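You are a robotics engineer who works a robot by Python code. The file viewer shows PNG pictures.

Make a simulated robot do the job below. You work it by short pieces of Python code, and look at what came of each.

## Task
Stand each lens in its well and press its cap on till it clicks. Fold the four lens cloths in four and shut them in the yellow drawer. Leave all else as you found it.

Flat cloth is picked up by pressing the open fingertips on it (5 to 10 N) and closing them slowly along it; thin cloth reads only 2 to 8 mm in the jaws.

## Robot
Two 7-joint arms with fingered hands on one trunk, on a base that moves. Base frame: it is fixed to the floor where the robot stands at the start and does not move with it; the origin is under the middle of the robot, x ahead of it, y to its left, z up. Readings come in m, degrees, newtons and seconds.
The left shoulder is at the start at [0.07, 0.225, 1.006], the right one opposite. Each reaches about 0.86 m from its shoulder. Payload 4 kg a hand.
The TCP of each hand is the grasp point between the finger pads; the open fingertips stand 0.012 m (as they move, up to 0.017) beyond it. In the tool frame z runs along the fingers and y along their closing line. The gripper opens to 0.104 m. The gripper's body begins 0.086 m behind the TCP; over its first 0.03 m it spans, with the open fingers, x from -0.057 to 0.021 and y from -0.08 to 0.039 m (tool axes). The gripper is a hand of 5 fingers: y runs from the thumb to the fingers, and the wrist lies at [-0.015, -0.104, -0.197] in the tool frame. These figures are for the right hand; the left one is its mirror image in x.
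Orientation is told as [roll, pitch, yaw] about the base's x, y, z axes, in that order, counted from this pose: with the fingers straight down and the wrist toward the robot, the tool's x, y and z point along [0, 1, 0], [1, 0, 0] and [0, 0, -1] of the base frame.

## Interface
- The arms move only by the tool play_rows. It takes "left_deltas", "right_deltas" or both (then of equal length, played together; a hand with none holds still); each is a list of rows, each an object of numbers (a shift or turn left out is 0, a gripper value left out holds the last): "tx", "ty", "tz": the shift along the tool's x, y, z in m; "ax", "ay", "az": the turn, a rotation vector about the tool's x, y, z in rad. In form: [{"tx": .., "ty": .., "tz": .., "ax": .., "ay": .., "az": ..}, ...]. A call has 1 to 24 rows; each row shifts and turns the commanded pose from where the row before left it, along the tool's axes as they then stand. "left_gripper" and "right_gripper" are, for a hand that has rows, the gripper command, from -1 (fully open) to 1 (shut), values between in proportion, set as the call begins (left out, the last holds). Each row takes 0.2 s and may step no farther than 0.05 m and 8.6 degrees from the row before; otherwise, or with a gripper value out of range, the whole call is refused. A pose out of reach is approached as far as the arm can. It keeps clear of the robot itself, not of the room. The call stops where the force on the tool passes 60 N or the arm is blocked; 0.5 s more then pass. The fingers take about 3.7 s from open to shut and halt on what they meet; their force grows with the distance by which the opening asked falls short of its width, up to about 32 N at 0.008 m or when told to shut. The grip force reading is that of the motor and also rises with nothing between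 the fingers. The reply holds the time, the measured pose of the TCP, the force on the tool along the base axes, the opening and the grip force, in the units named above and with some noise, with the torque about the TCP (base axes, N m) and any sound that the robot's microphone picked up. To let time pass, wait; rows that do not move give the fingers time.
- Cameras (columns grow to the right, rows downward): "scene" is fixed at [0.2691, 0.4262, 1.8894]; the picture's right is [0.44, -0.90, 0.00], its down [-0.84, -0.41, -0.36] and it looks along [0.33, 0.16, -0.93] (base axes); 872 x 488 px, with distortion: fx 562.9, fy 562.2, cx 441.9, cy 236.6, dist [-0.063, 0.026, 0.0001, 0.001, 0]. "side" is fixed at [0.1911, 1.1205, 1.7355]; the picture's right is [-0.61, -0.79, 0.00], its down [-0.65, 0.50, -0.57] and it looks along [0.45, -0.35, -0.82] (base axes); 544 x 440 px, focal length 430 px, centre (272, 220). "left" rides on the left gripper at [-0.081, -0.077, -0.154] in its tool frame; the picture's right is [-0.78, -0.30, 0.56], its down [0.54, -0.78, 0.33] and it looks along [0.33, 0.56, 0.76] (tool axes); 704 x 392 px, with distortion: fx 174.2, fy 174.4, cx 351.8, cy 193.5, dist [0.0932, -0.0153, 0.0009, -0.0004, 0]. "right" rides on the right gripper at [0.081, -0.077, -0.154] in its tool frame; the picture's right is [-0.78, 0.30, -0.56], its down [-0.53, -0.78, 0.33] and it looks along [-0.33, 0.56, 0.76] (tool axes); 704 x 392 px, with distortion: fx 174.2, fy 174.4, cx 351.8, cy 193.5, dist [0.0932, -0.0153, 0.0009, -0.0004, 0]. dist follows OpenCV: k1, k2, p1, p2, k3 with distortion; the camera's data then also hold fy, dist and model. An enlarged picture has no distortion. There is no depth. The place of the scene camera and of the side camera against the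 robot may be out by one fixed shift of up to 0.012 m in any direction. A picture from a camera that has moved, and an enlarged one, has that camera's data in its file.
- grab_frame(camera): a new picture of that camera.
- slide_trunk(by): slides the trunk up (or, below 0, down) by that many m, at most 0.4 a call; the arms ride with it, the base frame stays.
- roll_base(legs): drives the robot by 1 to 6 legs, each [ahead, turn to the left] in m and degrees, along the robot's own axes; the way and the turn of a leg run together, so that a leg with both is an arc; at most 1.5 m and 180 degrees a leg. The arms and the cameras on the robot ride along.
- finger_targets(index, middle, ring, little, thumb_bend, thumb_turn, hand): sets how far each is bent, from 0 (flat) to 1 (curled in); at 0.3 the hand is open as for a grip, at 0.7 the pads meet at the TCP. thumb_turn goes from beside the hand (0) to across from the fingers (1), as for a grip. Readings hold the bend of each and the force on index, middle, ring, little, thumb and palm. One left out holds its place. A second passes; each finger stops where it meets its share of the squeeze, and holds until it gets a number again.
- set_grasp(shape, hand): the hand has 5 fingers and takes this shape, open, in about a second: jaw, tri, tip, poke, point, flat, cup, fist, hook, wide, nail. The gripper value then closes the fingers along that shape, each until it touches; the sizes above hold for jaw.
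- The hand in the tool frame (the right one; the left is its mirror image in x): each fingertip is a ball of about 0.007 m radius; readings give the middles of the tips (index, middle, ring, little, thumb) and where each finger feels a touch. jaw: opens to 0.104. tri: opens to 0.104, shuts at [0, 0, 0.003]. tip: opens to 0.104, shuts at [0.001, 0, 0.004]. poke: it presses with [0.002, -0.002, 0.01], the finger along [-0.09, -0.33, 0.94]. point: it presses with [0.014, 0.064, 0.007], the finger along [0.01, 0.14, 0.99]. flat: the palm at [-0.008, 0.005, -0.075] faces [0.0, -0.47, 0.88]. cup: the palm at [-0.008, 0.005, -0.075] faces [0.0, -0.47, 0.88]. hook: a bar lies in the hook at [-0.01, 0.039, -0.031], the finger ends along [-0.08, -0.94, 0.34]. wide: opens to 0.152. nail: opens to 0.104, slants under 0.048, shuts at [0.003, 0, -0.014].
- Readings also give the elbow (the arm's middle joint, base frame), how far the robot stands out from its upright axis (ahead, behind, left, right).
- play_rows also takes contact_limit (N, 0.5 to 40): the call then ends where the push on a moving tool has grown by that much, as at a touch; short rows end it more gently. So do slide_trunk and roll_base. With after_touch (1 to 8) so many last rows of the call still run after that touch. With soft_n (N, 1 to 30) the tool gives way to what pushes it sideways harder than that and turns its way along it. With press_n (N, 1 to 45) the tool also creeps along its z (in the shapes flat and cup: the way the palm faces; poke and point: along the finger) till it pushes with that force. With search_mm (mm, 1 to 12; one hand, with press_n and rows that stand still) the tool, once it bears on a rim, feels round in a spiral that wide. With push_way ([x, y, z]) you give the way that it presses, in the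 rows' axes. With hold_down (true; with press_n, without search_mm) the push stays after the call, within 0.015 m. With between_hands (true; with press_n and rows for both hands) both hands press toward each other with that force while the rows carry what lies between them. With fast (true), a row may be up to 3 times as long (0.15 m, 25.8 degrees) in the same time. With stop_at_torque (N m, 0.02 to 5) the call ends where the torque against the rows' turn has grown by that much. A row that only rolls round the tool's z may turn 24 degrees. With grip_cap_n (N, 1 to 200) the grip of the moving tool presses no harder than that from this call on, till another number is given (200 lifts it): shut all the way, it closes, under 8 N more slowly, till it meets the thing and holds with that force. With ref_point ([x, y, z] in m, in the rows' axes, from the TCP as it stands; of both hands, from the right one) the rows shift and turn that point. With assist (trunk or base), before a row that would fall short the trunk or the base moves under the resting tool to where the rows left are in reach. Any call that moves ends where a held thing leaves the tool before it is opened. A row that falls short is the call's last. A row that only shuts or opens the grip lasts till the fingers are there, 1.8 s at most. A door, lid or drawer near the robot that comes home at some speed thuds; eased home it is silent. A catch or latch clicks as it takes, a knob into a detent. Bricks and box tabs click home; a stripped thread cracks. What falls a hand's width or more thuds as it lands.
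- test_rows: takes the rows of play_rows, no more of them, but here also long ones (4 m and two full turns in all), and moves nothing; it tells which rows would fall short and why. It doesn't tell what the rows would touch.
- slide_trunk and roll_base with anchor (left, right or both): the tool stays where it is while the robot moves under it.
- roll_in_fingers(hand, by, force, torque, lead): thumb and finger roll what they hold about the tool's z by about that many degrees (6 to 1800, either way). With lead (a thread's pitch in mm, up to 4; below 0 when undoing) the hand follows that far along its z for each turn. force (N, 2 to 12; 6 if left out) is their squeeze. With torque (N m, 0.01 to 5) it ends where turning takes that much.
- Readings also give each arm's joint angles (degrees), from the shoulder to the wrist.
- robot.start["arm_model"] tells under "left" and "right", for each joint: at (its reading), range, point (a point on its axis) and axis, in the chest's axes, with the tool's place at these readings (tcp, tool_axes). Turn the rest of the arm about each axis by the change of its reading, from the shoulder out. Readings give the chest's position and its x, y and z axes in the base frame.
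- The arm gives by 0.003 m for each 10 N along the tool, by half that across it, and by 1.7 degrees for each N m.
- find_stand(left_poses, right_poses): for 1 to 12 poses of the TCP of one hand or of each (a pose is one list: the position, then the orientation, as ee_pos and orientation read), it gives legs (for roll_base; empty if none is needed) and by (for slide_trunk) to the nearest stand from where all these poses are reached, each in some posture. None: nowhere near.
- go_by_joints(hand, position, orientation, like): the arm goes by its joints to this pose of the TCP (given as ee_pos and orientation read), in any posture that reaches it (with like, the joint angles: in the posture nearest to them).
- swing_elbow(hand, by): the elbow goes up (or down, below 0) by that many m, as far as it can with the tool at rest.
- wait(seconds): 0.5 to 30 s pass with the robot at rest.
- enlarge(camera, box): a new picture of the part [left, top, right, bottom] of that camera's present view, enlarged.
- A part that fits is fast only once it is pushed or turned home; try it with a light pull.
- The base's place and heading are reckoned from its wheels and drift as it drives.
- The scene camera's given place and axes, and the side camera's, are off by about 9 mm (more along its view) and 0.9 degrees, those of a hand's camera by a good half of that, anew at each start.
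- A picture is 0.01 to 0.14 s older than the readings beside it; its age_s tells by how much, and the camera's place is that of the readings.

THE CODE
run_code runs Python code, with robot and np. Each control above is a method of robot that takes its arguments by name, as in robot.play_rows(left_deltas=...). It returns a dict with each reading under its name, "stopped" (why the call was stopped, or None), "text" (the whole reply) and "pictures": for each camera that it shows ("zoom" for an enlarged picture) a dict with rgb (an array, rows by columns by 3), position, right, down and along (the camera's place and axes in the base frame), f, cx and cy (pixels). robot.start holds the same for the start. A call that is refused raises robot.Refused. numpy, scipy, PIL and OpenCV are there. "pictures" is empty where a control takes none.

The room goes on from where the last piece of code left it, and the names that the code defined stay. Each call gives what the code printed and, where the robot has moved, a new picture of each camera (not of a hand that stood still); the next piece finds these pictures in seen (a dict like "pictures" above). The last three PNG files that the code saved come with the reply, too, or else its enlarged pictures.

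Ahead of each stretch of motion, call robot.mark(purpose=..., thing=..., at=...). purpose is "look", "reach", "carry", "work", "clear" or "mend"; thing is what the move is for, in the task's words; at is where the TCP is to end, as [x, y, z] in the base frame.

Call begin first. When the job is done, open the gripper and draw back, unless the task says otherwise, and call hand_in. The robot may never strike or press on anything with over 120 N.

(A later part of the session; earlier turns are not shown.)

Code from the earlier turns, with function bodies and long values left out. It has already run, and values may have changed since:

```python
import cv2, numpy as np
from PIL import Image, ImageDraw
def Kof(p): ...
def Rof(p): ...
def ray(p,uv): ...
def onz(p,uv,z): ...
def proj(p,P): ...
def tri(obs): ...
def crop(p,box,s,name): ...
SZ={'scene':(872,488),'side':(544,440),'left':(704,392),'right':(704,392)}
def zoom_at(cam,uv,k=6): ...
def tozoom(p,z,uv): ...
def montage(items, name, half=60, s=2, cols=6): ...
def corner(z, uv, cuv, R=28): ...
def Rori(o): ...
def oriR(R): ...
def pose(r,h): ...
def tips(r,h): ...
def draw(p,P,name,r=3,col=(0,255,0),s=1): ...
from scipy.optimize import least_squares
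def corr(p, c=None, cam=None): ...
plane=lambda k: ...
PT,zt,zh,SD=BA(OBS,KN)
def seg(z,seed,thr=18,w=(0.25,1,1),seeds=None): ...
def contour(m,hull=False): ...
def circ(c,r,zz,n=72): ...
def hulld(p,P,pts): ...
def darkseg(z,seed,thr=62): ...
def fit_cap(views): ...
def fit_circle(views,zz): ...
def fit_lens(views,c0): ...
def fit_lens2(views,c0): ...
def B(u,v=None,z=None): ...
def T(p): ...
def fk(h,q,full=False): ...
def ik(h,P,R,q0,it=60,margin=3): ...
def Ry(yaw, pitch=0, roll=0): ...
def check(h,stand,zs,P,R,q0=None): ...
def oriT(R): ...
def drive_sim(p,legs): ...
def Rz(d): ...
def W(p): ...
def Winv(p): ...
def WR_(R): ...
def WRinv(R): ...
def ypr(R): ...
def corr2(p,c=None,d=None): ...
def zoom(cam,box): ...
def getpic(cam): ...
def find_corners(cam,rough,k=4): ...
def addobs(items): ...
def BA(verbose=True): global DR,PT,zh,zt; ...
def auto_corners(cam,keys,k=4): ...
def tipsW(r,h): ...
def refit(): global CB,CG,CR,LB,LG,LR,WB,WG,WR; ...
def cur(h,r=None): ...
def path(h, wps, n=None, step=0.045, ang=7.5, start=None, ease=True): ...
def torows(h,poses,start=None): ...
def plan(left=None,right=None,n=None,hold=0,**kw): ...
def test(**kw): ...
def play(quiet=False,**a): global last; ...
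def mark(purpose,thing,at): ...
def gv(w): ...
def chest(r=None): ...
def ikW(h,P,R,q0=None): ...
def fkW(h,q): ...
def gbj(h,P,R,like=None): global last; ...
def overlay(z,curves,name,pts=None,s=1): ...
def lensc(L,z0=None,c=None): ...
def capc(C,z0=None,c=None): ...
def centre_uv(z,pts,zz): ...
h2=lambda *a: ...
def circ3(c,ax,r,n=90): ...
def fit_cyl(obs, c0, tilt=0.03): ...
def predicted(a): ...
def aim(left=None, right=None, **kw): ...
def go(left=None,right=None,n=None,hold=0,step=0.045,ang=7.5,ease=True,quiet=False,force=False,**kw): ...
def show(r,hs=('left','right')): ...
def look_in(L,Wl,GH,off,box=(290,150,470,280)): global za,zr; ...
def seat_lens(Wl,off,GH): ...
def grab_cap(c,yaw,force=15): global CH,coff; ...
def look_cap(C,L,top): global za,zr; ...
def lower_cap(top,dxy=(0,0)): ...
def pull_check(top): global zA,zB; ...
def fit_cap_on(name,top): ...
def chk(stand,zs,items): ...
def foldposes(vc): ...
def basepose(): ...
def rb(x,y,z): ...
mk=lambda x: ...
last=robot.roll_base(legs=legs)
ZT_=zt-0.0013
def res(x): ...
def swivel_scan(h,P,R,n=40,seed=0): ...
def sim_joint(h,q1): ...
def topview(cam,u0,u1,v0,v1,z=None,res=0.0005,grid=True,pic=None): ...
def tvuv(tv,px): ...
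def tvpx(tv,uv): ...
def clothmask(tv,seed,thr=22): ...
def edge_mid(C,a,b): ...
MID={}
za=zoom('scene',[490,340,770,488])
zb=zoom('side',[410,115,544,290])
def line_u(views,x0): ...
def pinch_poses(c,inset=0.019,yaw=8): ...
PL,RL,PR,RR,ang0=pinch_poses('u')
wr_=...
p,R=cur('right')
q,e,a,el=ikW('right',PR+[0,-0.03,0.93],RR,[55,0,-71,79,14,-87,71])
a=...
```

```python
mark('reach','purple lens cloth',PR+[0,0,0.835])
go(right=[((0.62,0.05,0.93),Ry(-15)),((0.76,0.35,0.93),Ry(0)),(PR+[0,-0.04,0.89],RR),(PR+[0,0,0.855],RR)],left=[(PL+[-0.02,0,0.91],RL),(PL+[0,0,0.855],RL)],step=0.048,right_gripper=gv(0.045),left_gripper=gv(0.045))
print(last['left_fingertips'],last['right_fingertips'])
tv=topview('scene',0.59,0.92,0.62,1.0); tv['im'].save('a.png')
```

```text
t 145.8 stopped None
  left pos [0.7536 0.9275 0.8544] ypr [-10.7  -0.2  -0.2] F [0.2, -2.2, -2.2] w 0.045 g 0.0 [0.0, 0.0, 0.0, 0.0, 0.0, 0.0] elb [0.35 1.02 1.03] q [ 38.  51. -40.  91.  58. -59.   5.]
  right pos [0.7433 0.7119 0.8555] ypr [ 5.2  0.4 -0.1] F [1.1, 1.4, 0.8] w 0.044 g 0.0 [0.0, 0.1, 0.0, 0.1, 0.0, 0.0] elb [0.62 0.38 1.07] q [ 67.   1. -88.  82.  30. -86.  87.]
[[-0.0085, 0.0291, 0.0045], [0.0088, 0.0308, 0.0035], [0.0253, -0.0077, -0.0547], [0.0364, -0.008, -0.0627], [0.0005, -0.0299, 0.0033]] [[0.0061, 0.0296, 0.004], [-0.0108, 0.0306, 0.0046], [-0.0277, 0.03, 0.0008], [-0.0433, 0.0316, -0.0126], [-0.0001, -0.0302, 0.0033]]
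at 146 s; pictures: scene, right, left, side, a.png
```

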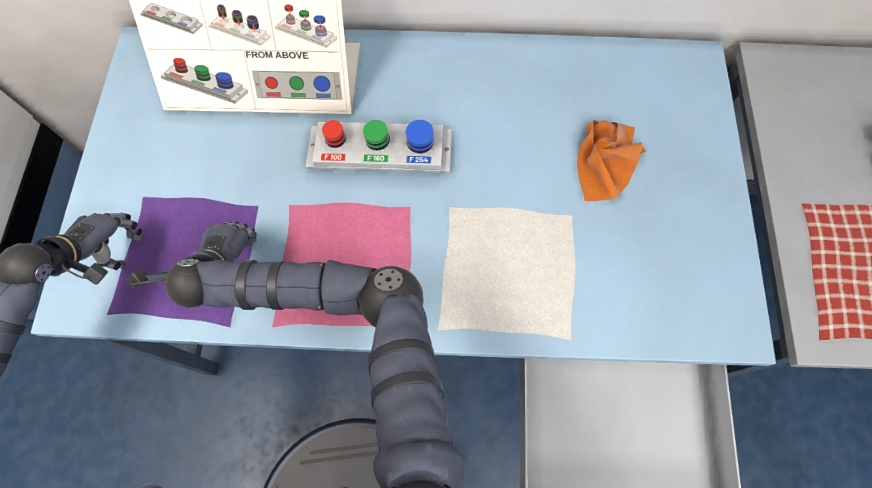

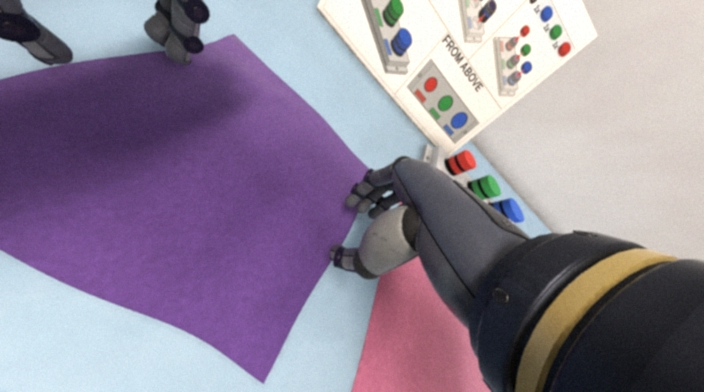

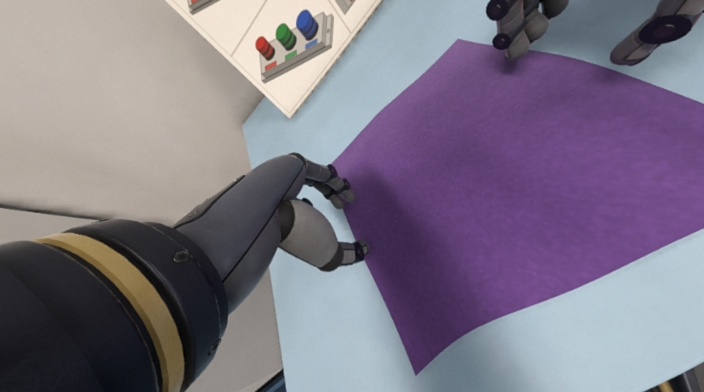

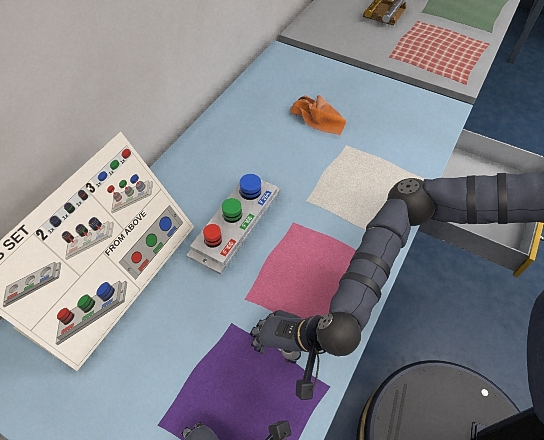

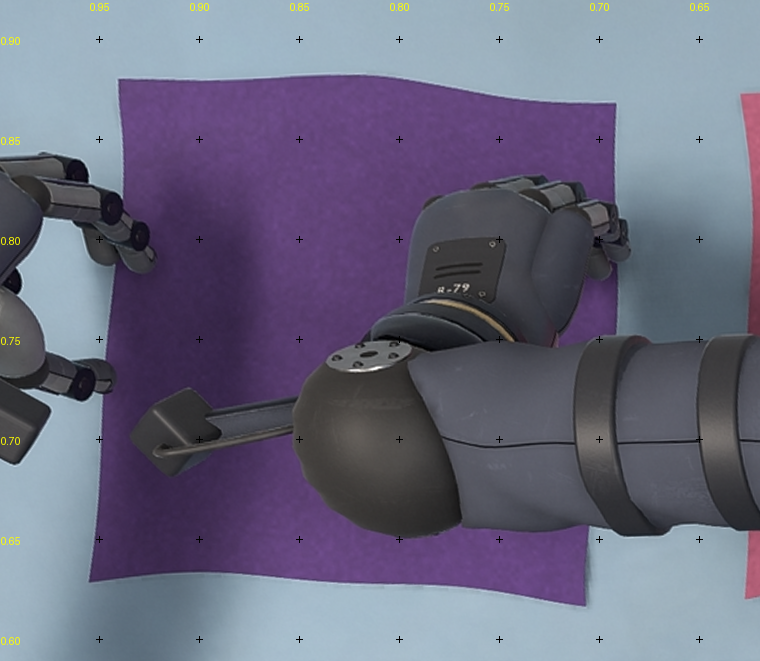

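```python
def lay_wps(P,R,fwd,H=0.135,pitch=20,zend=0.845,back=0.125):
    f=np.r_[fwd,0]; y=ypr(R)[0]
    return [(P+[0,0,ZT_+0.012+H],R)],[(P-f*0.04+[0,0,ZT_+0.012+H-0.012],Ry(y,pitch*.3)),(P-f*(back-0.02)+[0,0,0.885],Ry(y,pitch*.8)),(P-f*back+[0,0,zend],Ry(y,pitch))]
fwd=Rz(ang0)[:2,0]
uL,lL=lay_wps(PL,RL,fwd); uR,lR=lay_wps(PR,RR,fwd)
a=plan(left=uL+lL,right=uR+lR); t=robot.test_rows(**a)['text']; print(t.split('\n')[0])
if t.startswith('every'):
    go(left=[(PL+[0,0,0.836],RL)],right=[(PR+[0,0,0.836],RR)],step=0.012)
    mark('work','purple lens cloth',PR+[0,0,0.833])
    Z=[{'tx':0.0}]
    play(left_deltas=Z*4,right_deltas=Z*4,press_n=7)
    play(left_deltas=Z*10,right_deltas=Z*10,press_n=7,left_gripper=1,right_gripper=1,grip_cap_n=20)
    print(last['left_fingertips'],last['right_fingertips'])
```

```text
every row is in reach
t 146.7 stopped None
  left pos [0.7541 0.9278 0.8355] ypr [-11.2   0.2   0.4] F [1.3, 1.0, -1.4] w 0.045 g 0.1 [0.1, 0.0, 0.0, 0.0, 0.0, 0.0] elb [0.35 1.02 1.03] q [ 37.  50. -40.  90.  57. -56.   3.]
  right pos [0.7441 0.7124 0.8361] ypr [ 5.1 -0.1 -0.1] F [0.6, 0.9, 0.6] w 0.044 g 0.1 [0.1, 0.0, 0.0, 0.1, 0.0, 0.0] elb [0.62 0.38 1.06] q [ 66.   0. -88.  80.  29. -84.  87.]
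t 148.0 stopped None
  left pos [0.7545 0.9272 0.833 ] ypr [-11.2   0.2   0.5] F [-1.2, -1.6, 9.8] w 0.045 g 0.2 [0.0, 0.0, 0.1, 0.1, 0.7, 0.0] elb [0.35 1.02 1.02] q [ 37.  50. -40.  89.  56. -56.   3.]
  right pos [0.7428 0.7117 0.8329] ypr [ 5.2 -0.   0. ] F [0.1, 1.1, 5.4] w 0.0443 g 0.1 [0.0, 0.0, 0.0, 0.1, 0.0, 0.1] elb [0.62 0.38 1.06] q [ 65.   0. -88.  79.  28. -84.  87.]
t 152.5 stopped None
  left pos [0.7548 0.9277 0.8332] ypr [-11.2   0.6   0.5] F [-0.2, -0.9, 5.9] w 0.0 g 20.0 [0.0, 0.0, 0.0, 0.0, 0.6, 0.1] elb [0.35 1.02 1.02] q [ 36.  50. -40.  89.  56. -55.   3.]
  right pos [0.7422 0.7129 0.8327] ypr [5.2 0.1 0.1] F [-1.3, 1.6, 6.5] w 0.0 g 20.8 [0.1, 0.0, 0.0, 0.0, 0.0, 0.0] elb [0.62 0.38 1.05] q [ 65.   0. -88.  80.  28. -84.  87.]
[[-0.0129, 0.0011, 0.0041], [0.0096, -0.003, 0.0022], [0.0245, -0.0048, -0.0661], [0.0365, -0.0049, -0.0707], [-0.003, -0.007, 0.003]] [[0.0057, 0.0033, 0.0039], [-0.0116, 0.0011, 0.0024], [-0.027, -0.0001, 0.0008], [-0.0432, 0.002, -0.0108], [-0.0019, 0.0006, 0.0012]]
at 153 s; pictures: scene, right, left, side
```

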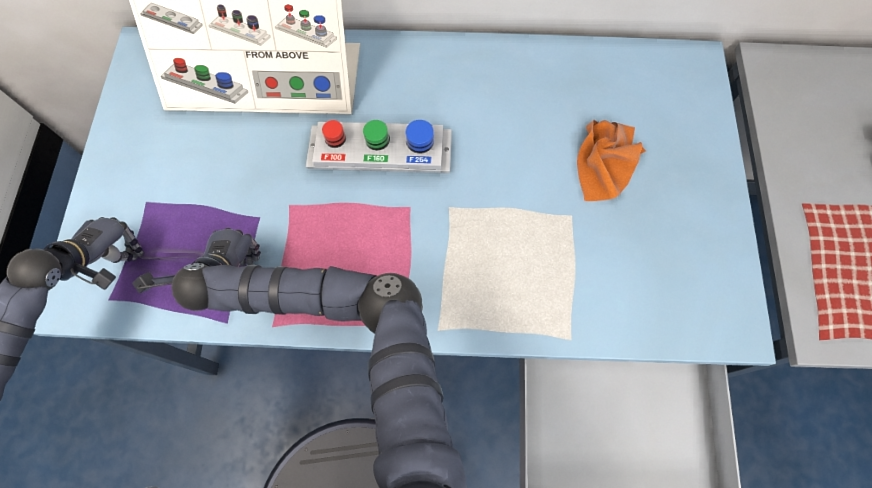

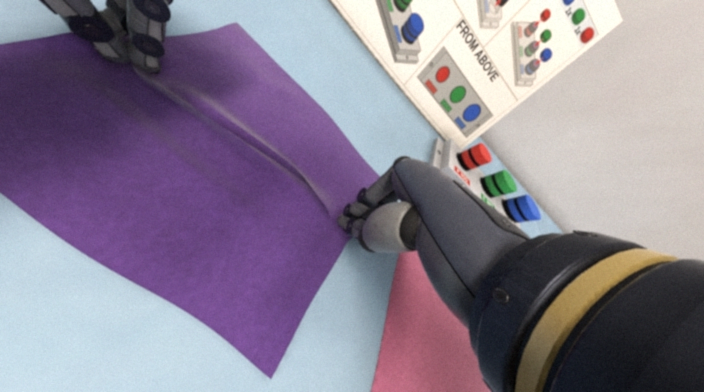

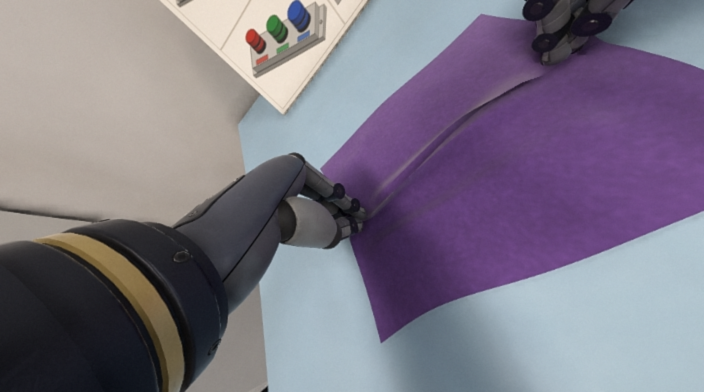

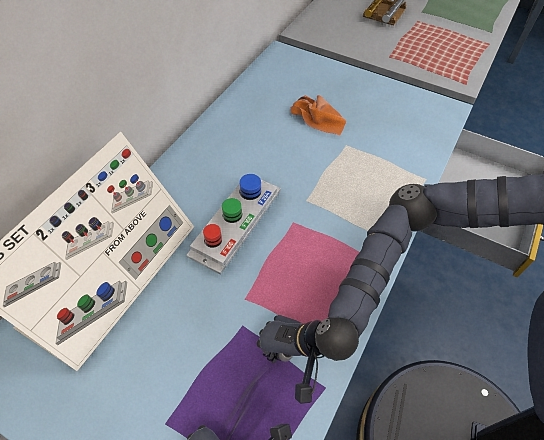

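```python
zl=zoom('left',[300,170,430,260]); zr=zoom('right',[280,170,410,260])
M=Image.new('RGB',(1408,392));M.paste(Image.fromarray(zl['rgb']),(0,0));M.paste(Image.fromarray(zr['rgb']),(704,0));M.save('a.png')
zl=zoom('left',[490,0,630,90]); zr=zoom('right',[70,10,210,100])
M=Image.new('RGB',(1408,392));M.paste(Image.fromarray(zl['rgb']),(0,0));M.paste(Image.fromarray(zr['rgb']),(704,0));M.save('b.png')
tv=topview('scene',0.59,0.92,0.62,1.0); tv['im'].save('c.png'); print(last['text'])
```

```text
t: 152.5
left_ee_pos: [0.33, 1.1415, 0.8326]
left_orientation: [0.5, -0.6, 11.4]
left_contact_force: [-0.2, -0.9, 5.9]
left_mean force: [-0.55, -1.02, 6.84]
left_ft_torque: [0.2, -0.12, 0.01]
left_grip_width: 0.0
left_gripper_force: 20.0
left_shape: tri
left_bend: [0.69, 0.73, 1.0, 1.0, 0.7, 1.0]
left_finger forces: [0.0, 0.0, 0.0, 0.0, 0.6, 0.1]
left_fingertips: [[-0.0129, 0.0011, 0.0041], [0.0096, -0.003, 0.0022], [0.0245, -0.0048, -0.0661], [0.0365, -0.0049, -0.0707], [-0.003, -0.007, 0.003]]
left_touch: [-, -, -, -, [-0.0057, -0.0098, 0.0121]]
left_joint angles: [36.3, 50.0, -40.0, 89.2, 56.3, -55.4, 3.2]
left_elbow: [-0.08, 1.07, 1.023]
right_ee_pos: [0.401, 0.9384, 0.8321]
right_orientation: [0.1, -0.1, 27.8]
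right_contact_force: [-1.3, 1.6, 6.5]
right_mean force: [-0.87, 1.7, 5.42]
right_ft_torque: [-0.22, 0.01, 0.22]
right_grip_width: 0.0
right_gripper_force: 20.8
right_shape: jaw
right_bend: [0.7, 0.72, 0.72, 0.72, 0.7, 1.0]
right_finger forces: [0.1, 0.0, 0.0, 0.0, 0.0, 0.0]
right_fingertips: [[0.0057, 0.0033, 0.0039], [-0.0116, 0.0011, 0.0024], [-0.027, -0.0001, 0.0008], [-0.0432, 0.002, -0.0108], [-0.0019, 0.0006, 0.0012]]
right_joint angles: [65.0, 0.4, -88.4, 79.5, 28.1, -83.9, 87.3]
right_elbow: [0.415, 0.583, 1.054]
left joints allow a turn about the tool's z of: [100.0, -180.0]
right joints allow a turn about the tool's z of: [50.0, -130.0]
trunk travel left (down, up): [-0.688, 0.252]
robot x, y, heading: [-0.004, 0.5577, 32.4]
stands out: [0.64, 0.27, 0.55, 0.31]
chest position: [-0.0088, 0.5583, 1.1929]
chest axes: [[0.8432, 0.5376, 0.0013], [-0.5376, 0.8432, 0.0001], [-0.001, -0.0008, 1.0]]
at 157 s; pictures: a.png, b.png, c.png
```

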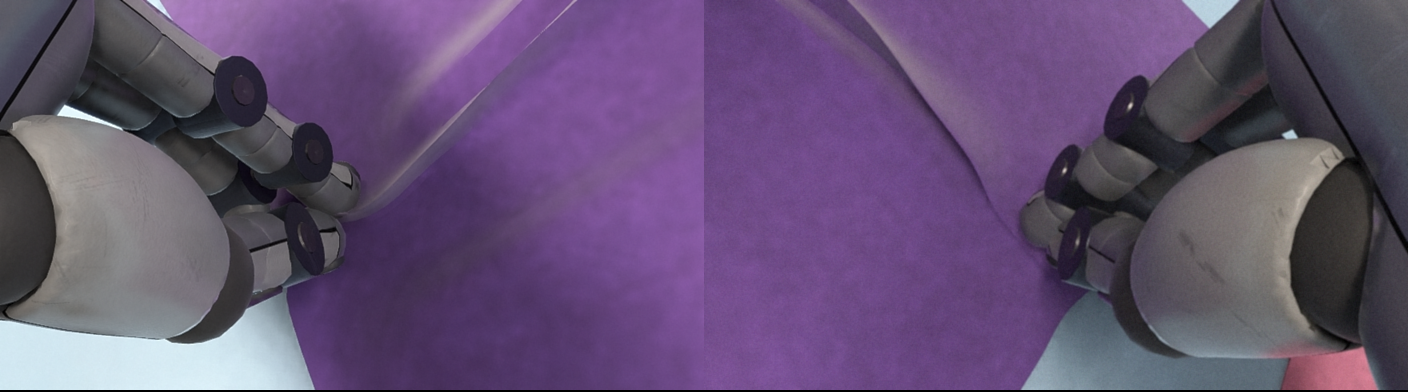

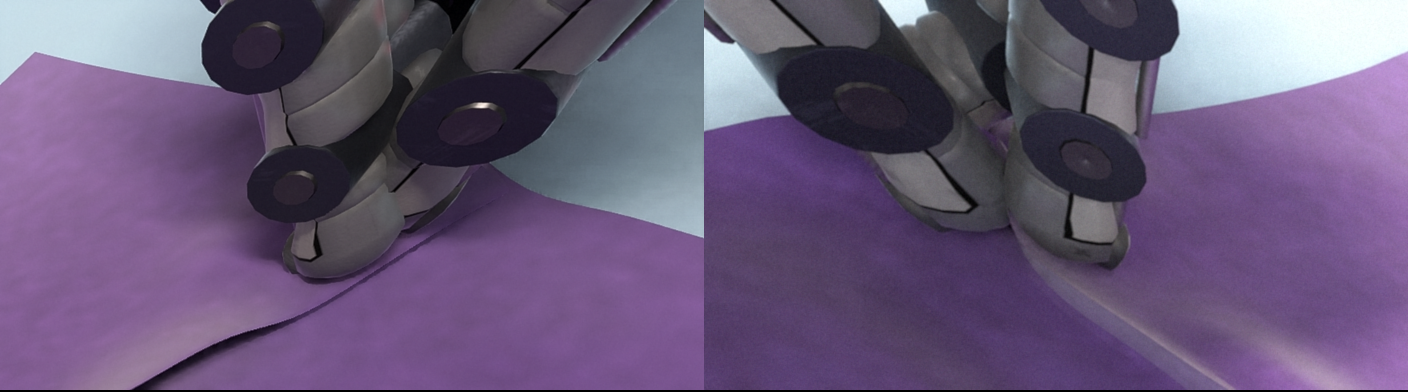

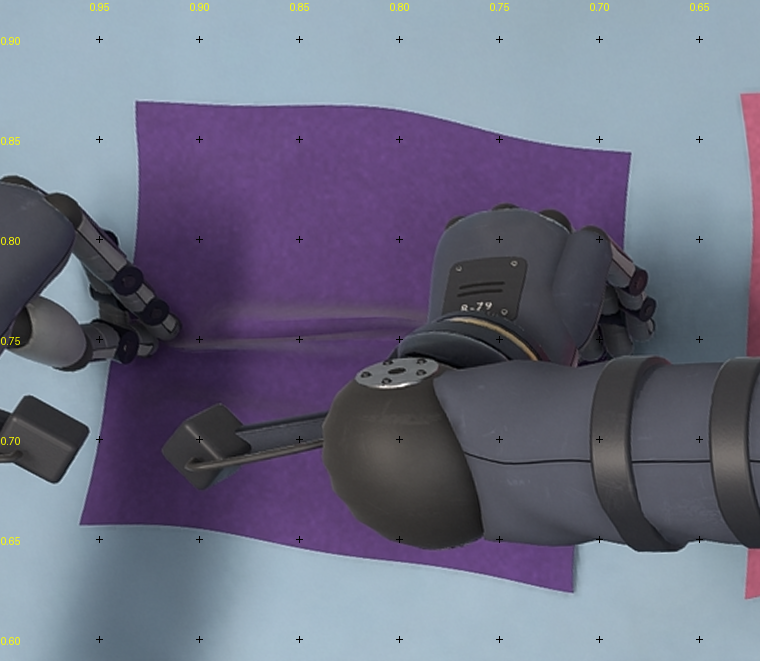

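```python
mark('work','purple lens cloth',PR+[0,0,0.968])
go(left=[(PL+[0,0,0.865],RL)],right=[(PR+[0,0,0.865],RR)],step=0.01)
def pinch_pics(name='a.png'):
    M=Image.new('RGB',(1408,784))
    for i,(c,b) in enumerate((('left',[290,160,450,280]),('right',[260,160,420,280]),('left',[470,0,650,110]),('right',[50,0,230,110]))):
        M.paste(Image.fromarray(zoom(c,b)['rgb']),(704*(i%2),392*(i//2)))
    M.save(name)
pinch_pics()
```

```text
t 159.9 stopped None
  left pos [0.753  0.9276 0.8649] ypr [-11.2  -0.4  -0.4] F [-8.7, 1.8, -23.5] w 0.0 g 20.4 [0.1, 0.0, 0.1, 0.0, 0.0, 0.0] elb [0.35 1.03 1.04] q [ 39.  51. -39.  92.  59. -60.   4.]
  right pos [0.7433 0.7116 0.8646] ypr [ 5.2 -0.1 -0.1] F [2.1, 0.4, 0.4] w 0.0 g 3.3 [0.0, 0.1, 0.0, 0.1, 0.0, 0.0] elb [0.62 0.38 1.07] q [ 67.   1. -86.  82.  30. -88.  86.]
at 161 s; pictures: scene, right, left, side, a.png
```

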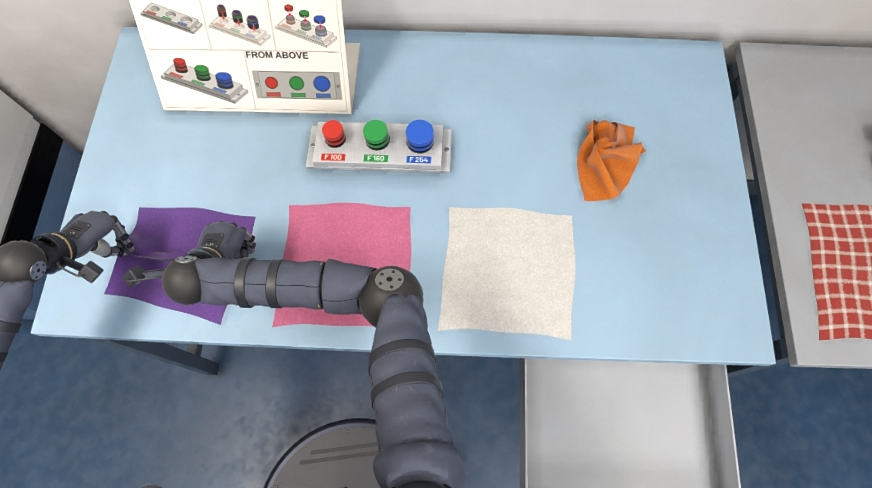

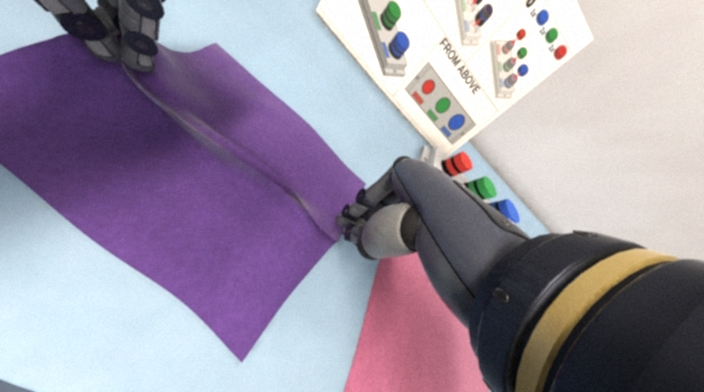

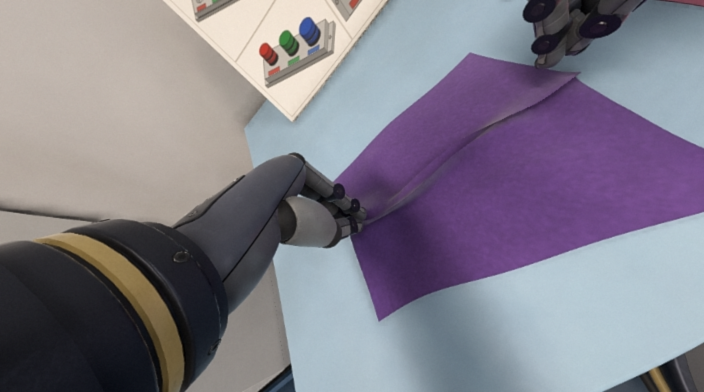

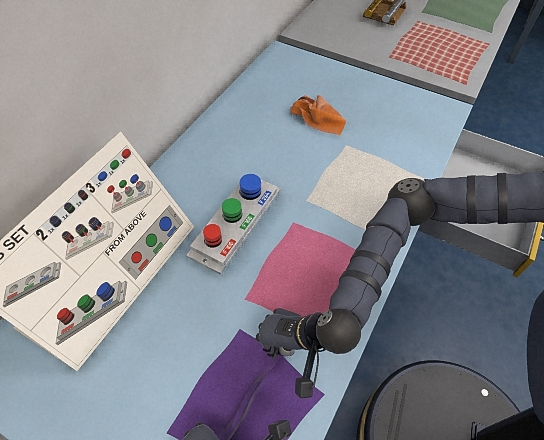

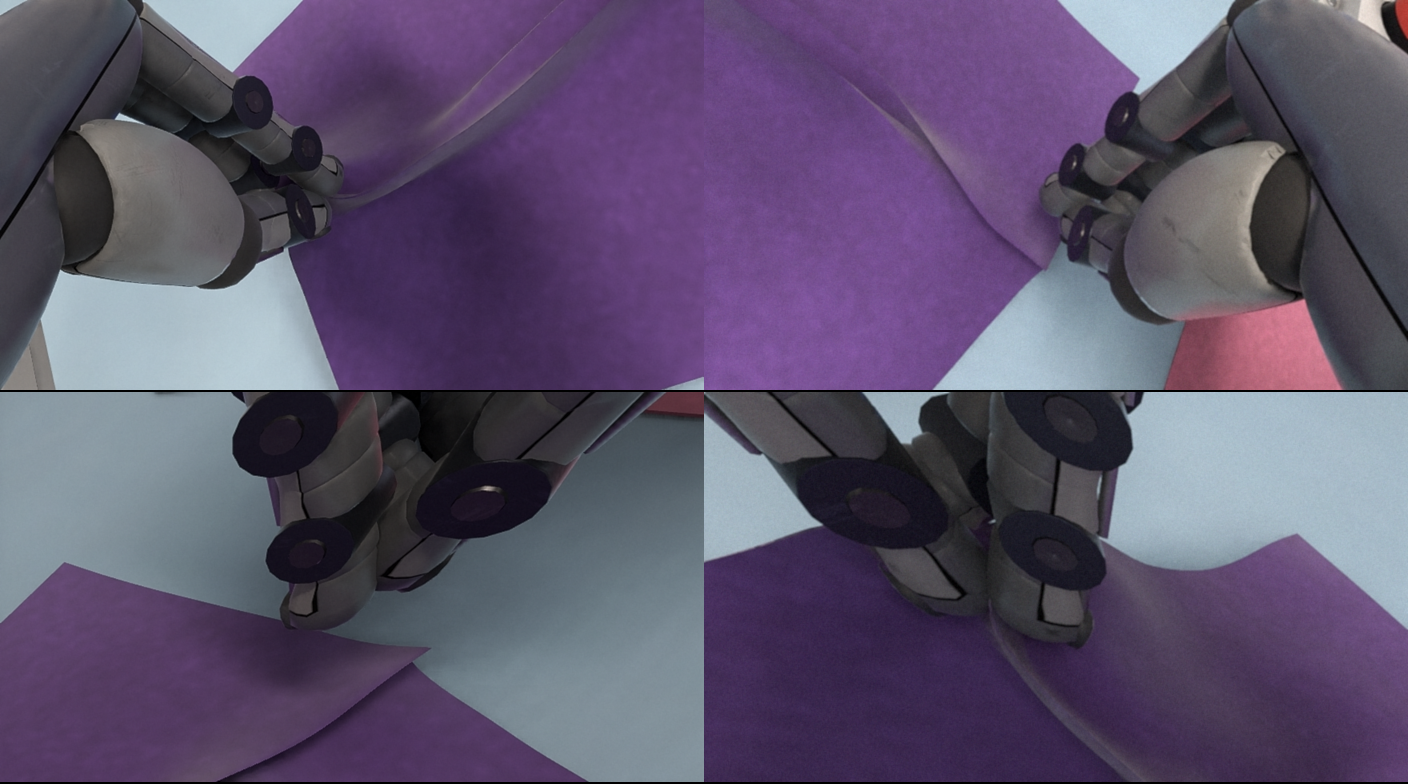

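```python
last=robot.wait(seconds=0.5); show(last); print(last['left_mean force'],last['left_ft_torque'],last['right_ft_torque'],last['left_fingertips'],last['right_fingertips'])
tv=topview('scene',0.59,0.92,0.62,1.0); tv['im'].save('a.png')
tv2=topview('left',0.59,0.92,0.62,1.0); tv2['im'].save('b.png')
tv3=topview('right',0.59,0.92,0.62,1.0); tv3['im'].save('c.png')
```

```text
t 161.2 stopped None
  left pos [0.7532 0.9275 0.8649] ypr [-11.2  -0.4  -0.3] F [0.9, -1.2, -1.9] w 0.0 g 19.6 [0.0, 0.1, 0.0, 0.1, 0.0, 0.0] elb [0.35 1.03 1.04] q [ 39.  51. -39.  92.  59. -60.   4.]
  right pos [0.7433 0.7119 0.8645] ypr [ 5.2 -0.1 -0.1] F [2.1, 0.3, 0.7] w 0.0 g 3.3 [0.0, 0.1, 0.0, 0.0, 0.1, 0.0] elb [0.63 0.38 1.07] q [ 67.   1. -86.  82.  30. -88.  86.]
[0.89, -1.19, -1.92] [0.08, -0.09, -0.11] [-0.08, 0.31, 0.11] [[-0.012, 0.0031, 0.0036], [0.0096, -0.003, 0.0022], [0.0245, -0.0048, -0.0661], [0.0365, -0.0049, -0.0707], [-0.0033, -0.007, 0.0042]] [[0.0079, 0.0014, 0.0041], [-0.0117, 0.0034, 0.0052], [-0.027, 0.0038, 0.0013], [-0.0427, 0.0061, -0.0121], [-0.0033, -0.0041, 0.0006]]
at 161 s; pictures: scene, side, a.png, b.png, c.png
```

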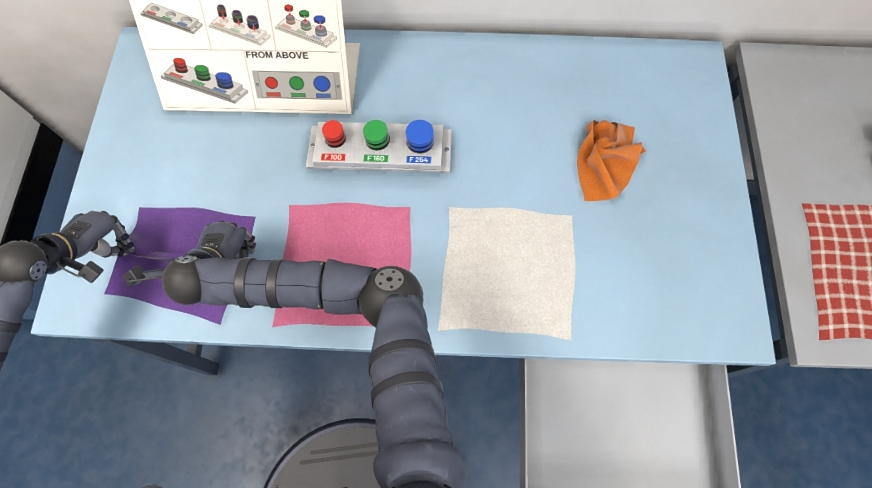

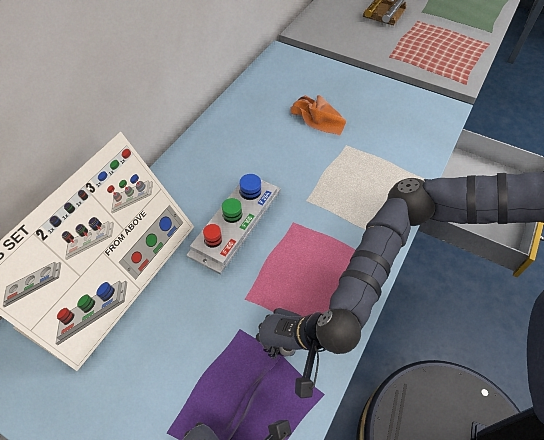

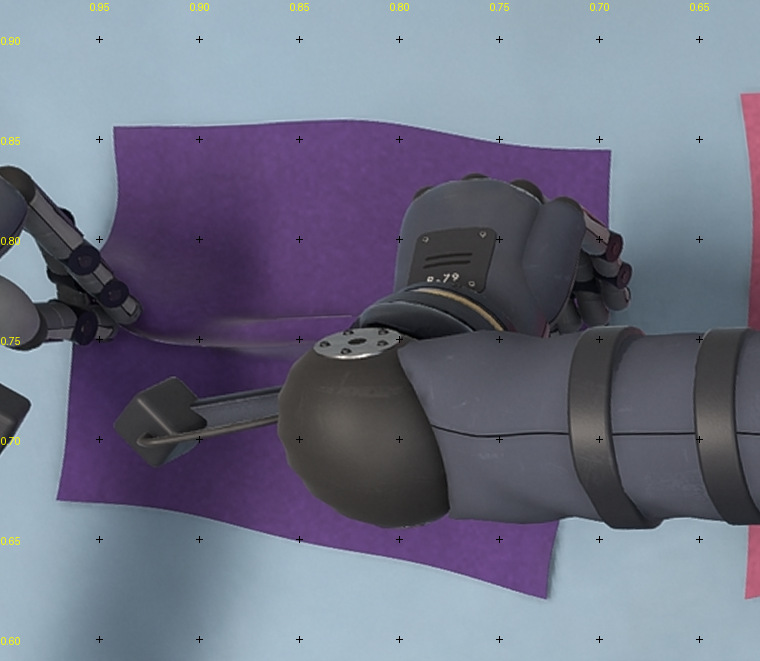

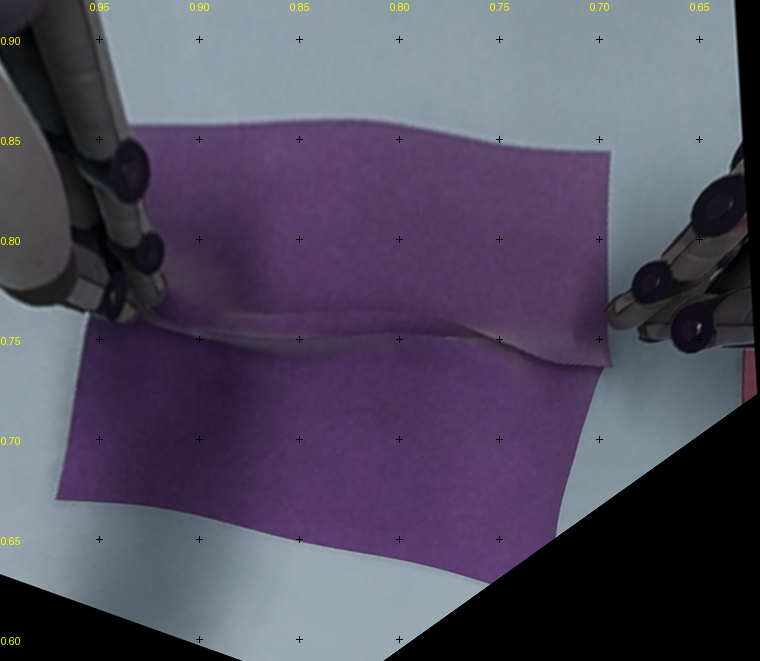

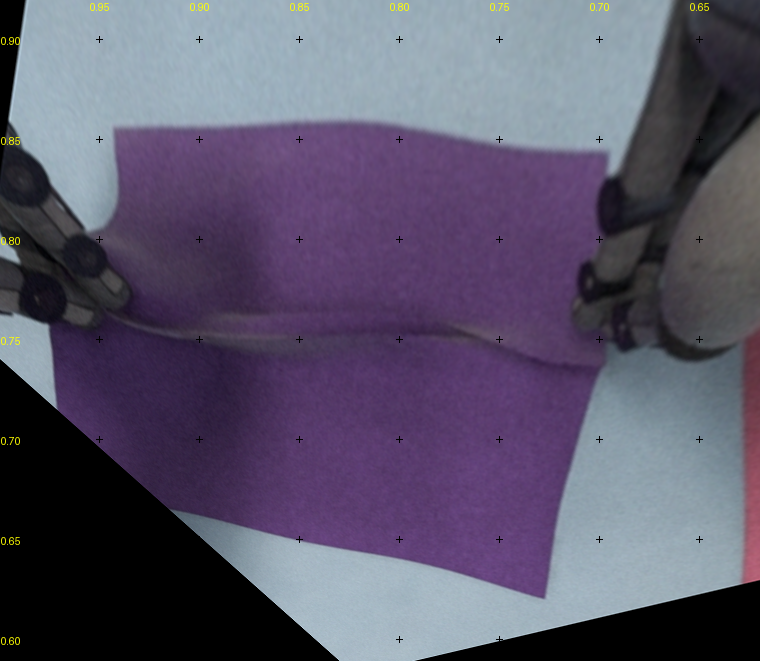

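```python
mark('mend','purple lens cloth',(0.742,0.722,0.833))
last=robot.set_grasp(shape='tri',hand='right')
PR2=np.array([0.742,0.722,0]); RR=Ry(5,0.3); RL=Ry(-11,0.0)
go(left=[(PL+[0,0,0.845],RL)],right=[(PR2+[0,0,0.85],RR)],n=8,right_gripper=gv(0.03),hold=4)
go(left=[(PL+[0,0,0.836],RL)],right=[(PR2+[0,0,0.836],RR)],step=0.01)
play(left_deltas=Z*3,right_deltas=Z*3,press_n=6)
play(left_deltas=Z*10,right_deltas=Z*10,press_n=6,left_gripper=gv(0.055),right_gripper=gv(0.066))
print(last['left_fingertips'],last['right_fingertips'])
tv2=topview('left',0.59,0.92,0.62,1.0); tv2['im'].save('b.png')
tv3=topview('right',0.59,0.92,0.62,1.0); tv3['im'].save('c.png')
```

```text
t 165.5 stopped None
  left pos [0.7542 0.9275 0.8449] ypr [-10.6   0.1  -0.2] F [-1.9, -1.4, -2.3] w 0.0 g 20.8 [0.1, 0.1, 0.0, 0.0, 0.1, 0.1] elb [0.35 1.02 1.03] q [ 37.  50. -39.  90.  57. -58.   4.]
  right pos [0.741  0.722  0.8486] ypr [ 4.7  0.4 -0.1] F [-0.6, -0.1, -0.5] w 0.0288 g 0.0 [0.0, 0.1, 0.0, 0.1, 0.0, 0.0] elb [0.62 0.39 1.06] q [ 66.  -1. -87.  79.  28. -86.  87.]
t 166.4 stopped None
  left pos [0.7537 0.9278 0.8358] ypr [-11.1  -0.    0.3] F [-1.7, -2.3, -0.3] w 0.0 g 19.8 [0.1, 0.0, 0.0, 0.0, 0.0, 0.0] elb [0.35 1.02 1.02] q [ 36.  50. -40.  90.  57. -56.   3.]
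  right pos [0.7423 0.7216 0.8361] ypr [5.2 0.4 0.4] F [1.1, -0.7, -0.1] w 0.0288 g 0.0 [0.0, 0.0, 0.0, 0.1, 0.1, 0.1] elb [0.62 0.39 1.05] q [ 65.  -1. -87.  78.  27. -84.  87.]
t 167.2 stopped None
  left pos [0.7541 0.9272 0.8339] ypr [-11.1   0.3   0.3] F [-1.5, -2.3, 4.1] w 0.0 g 19.9 [0.1, 0.1, 0.0, 0.0, 0.1, 0.0] elb [0.35 1.02 1.02] q [ 36.  50. -40.  89.  56. -56.   3.]
  right pos [0.7414 0.7216 0.8333] ypr [5.2 0.4 0.5] F [2.0, 0.0, 6.5] w 0.0291 g 0.1 [0.0, 0.0, 0.0, 0.0, 0.1, 0.1] elb [0.62 0.39 1.05] q [ 64.  -1. -88.  78.  27. -84.  87.]
t 171.0 stopped None
  left pos [0.754  0.9271 0.8329] ypr [-11.1  -0.    0.3] F [0.7, -1.3, 5.0] w 0.057 g 0.0 [0.1, 0.0, 0.0, 0.0, 0.2, 0.0] elb [0.35 1.02 1.02] q [ 36.  50. -40.  89.  56. -56.   3.]
  right pos [0.7421 0.722  0.8331] ypr [5.2 0.6 0.4] F [1.9, 1.0, 6.5] w 0.0632 g 0.1 [0.1, 0.0, 0.0, 0.0, 0.0, 0.0] elb [0.61 0.39 1.05] q [ 64.  -1. -87.  78.  27. -84.  87.]
[[-0.0083, 0.0336, 0.0044], [0.0091, 0.0355, 0.0039], [0.0248, -0.0068, -0.056], [0.0362, -0.0075, -0.0621], [-0.0002, -0.0357, 0.0039]] [[0.009, 0.0405, 0.0042], [-0.0091, 0.041, 0.0043], [-0.0235, -0.0063, -0.0559], [-0.0355, -0.0085, -0.0625], [0.0004, -0.038, 0.0033]]
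at 171 s; pictures: scene, right, left, side, b.png, c.png
```

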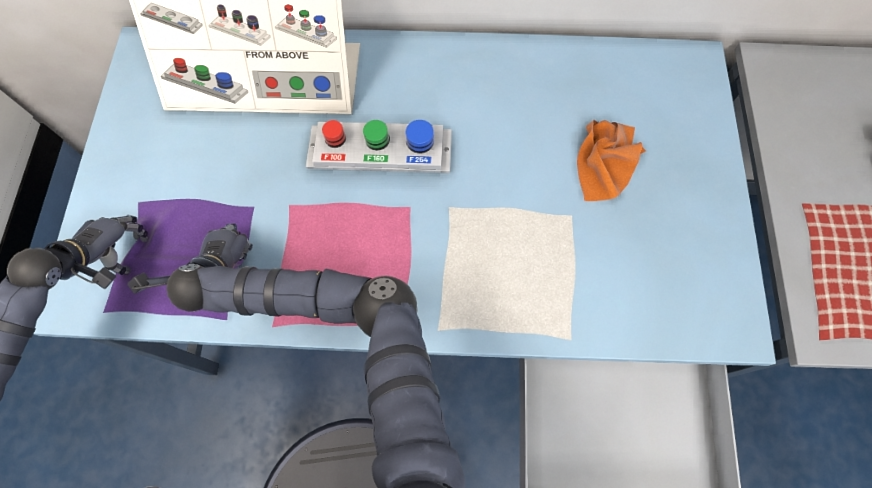

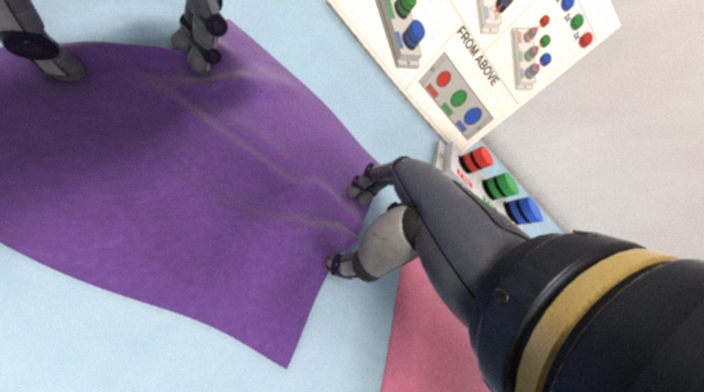

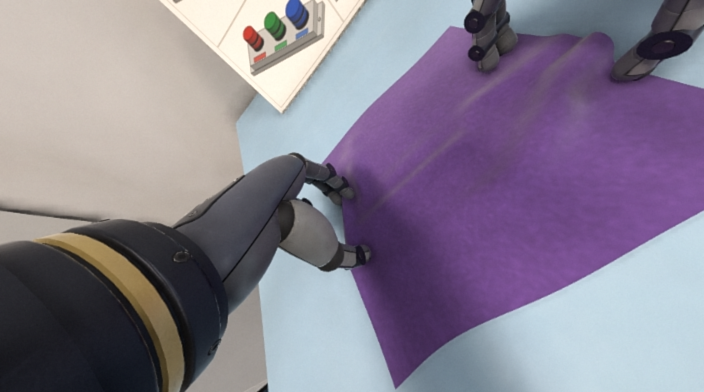

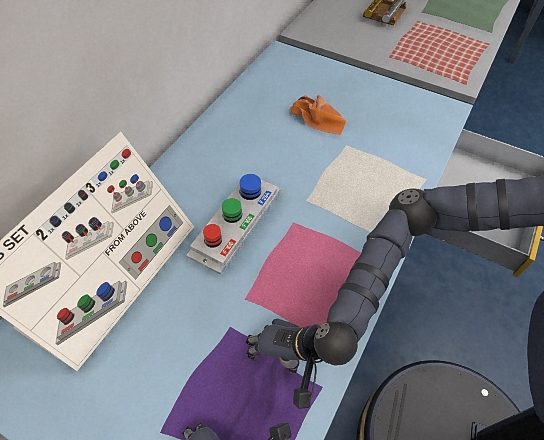

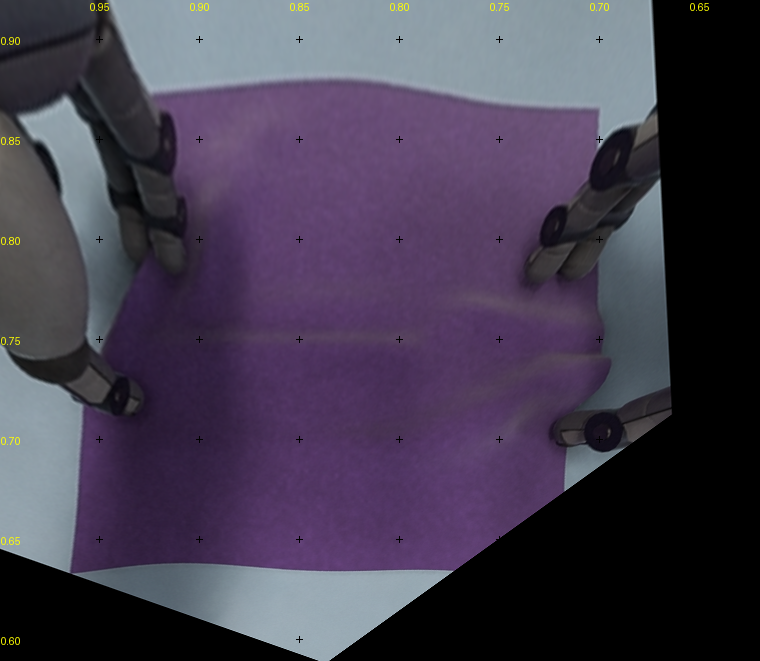

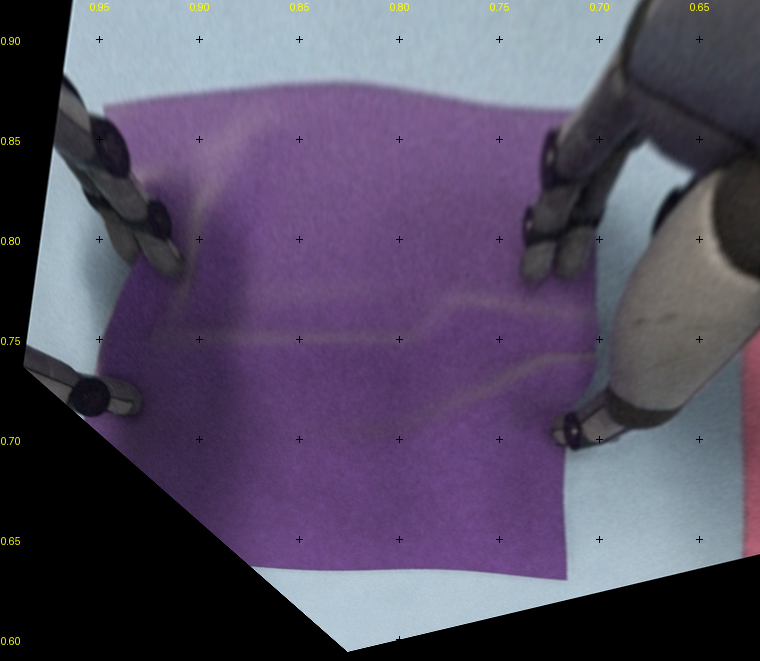

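```python
PL=np.array([0.751,0.921,0]); PR=np.array([0.748,0.735,0]); RL=Ry(-15,0.0); RR=Ry(9,0.4)
pl,_=cur('left'); pr,_=cur('right')
go(left=[(pl+[0,0,0.009],None),(PL+[0,0,0.843],RL)],right=[(pr+[0,0,0.009],None),(PR+[0,0,0.843],RR)],n=3,quiet=True)
go(left=[(PL+[0,0,0.836],RL)],right=[(PR+[0,0,0.836],RR)],n=4,left_gripper=gv(0.05),right_gripper=gv(0.05),quiet=True)
play(left_deltas=Z*3,right_deltas=Z*3,press_n=8)
def corners_now(name='a.png',box=(0.59,0.92,0.62,1.0)):
    a=topview('left',*box,res=0.0006); b=topview('right',*box,res=0.0006)
    M=Image.new('RGB',(a['im'].width*2,a['im'].height)); M.paste(a['im'],(0,0)); M.paste(b['im'],(a['im'].width,0)); M.save(name)
corners_now('a.png')
play(left_deltas=Z*4,right_deltas=Z*4,press_n=8,left_gripper=gv(0.028),right_gripper=gv(0.028),grip_cap_n=6)
corners_now('b.png'); pinch_pics('c.png')
```

```text
t 174.6 stopped None
  left pos [0.7516 0.9215 0.8329] ypr [-14.9   0.2   0. ] F [-1.2, -0.2, 8.2] w 0.0493 g 0.1 [0.1, 0.0, 0.0, 0.0, 0.2, 0.1] elb [0.35 1.02 1.02] q [ 36.  50. -40.  89.  60. -56.  -2.]
  right pos [0.7475 0.7346 0.8329] ypr [ 9.2  0.2 -0.1] F [0.9, 0.6, 5.9] w 0.0499 g 0.0 [0.0, 0.0, 0.1, 0.0, 0.0, 0.1] elb [0.61 0.4  1.05] q [ 64.  -3. -87.  75.  28. -80.  82.]
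t 176.1 stopped None
  left pos [0.7522 0.9203 0.832 ] ypr [-14.9   0.8   0.2] F [2.3, -1.9, 7.5] w 0.0248 g 1.9 [0.0, 0.1, 0.0, 0.1, 1.2, 0.0] elb [0.35 1.02 1.02] q [ 36.  50. -40.  89.  59. -55.  -2.]
  right pos [0.7477 0.7355 0.832 ] ypr [9.3 0.4 0.1] F [0.9, 0.9, 8.3] w 0.0264 g 3.1 [0.1, 0.1, 0.0, 0.1, 0.1, 0.0] elb [0.61 0.4  1.05] q [ 64.  -3. -87.  74.  27. -80.  82.]
at 176 s; pictures: scene, right, left, side, a.png, b.png, c.png
```

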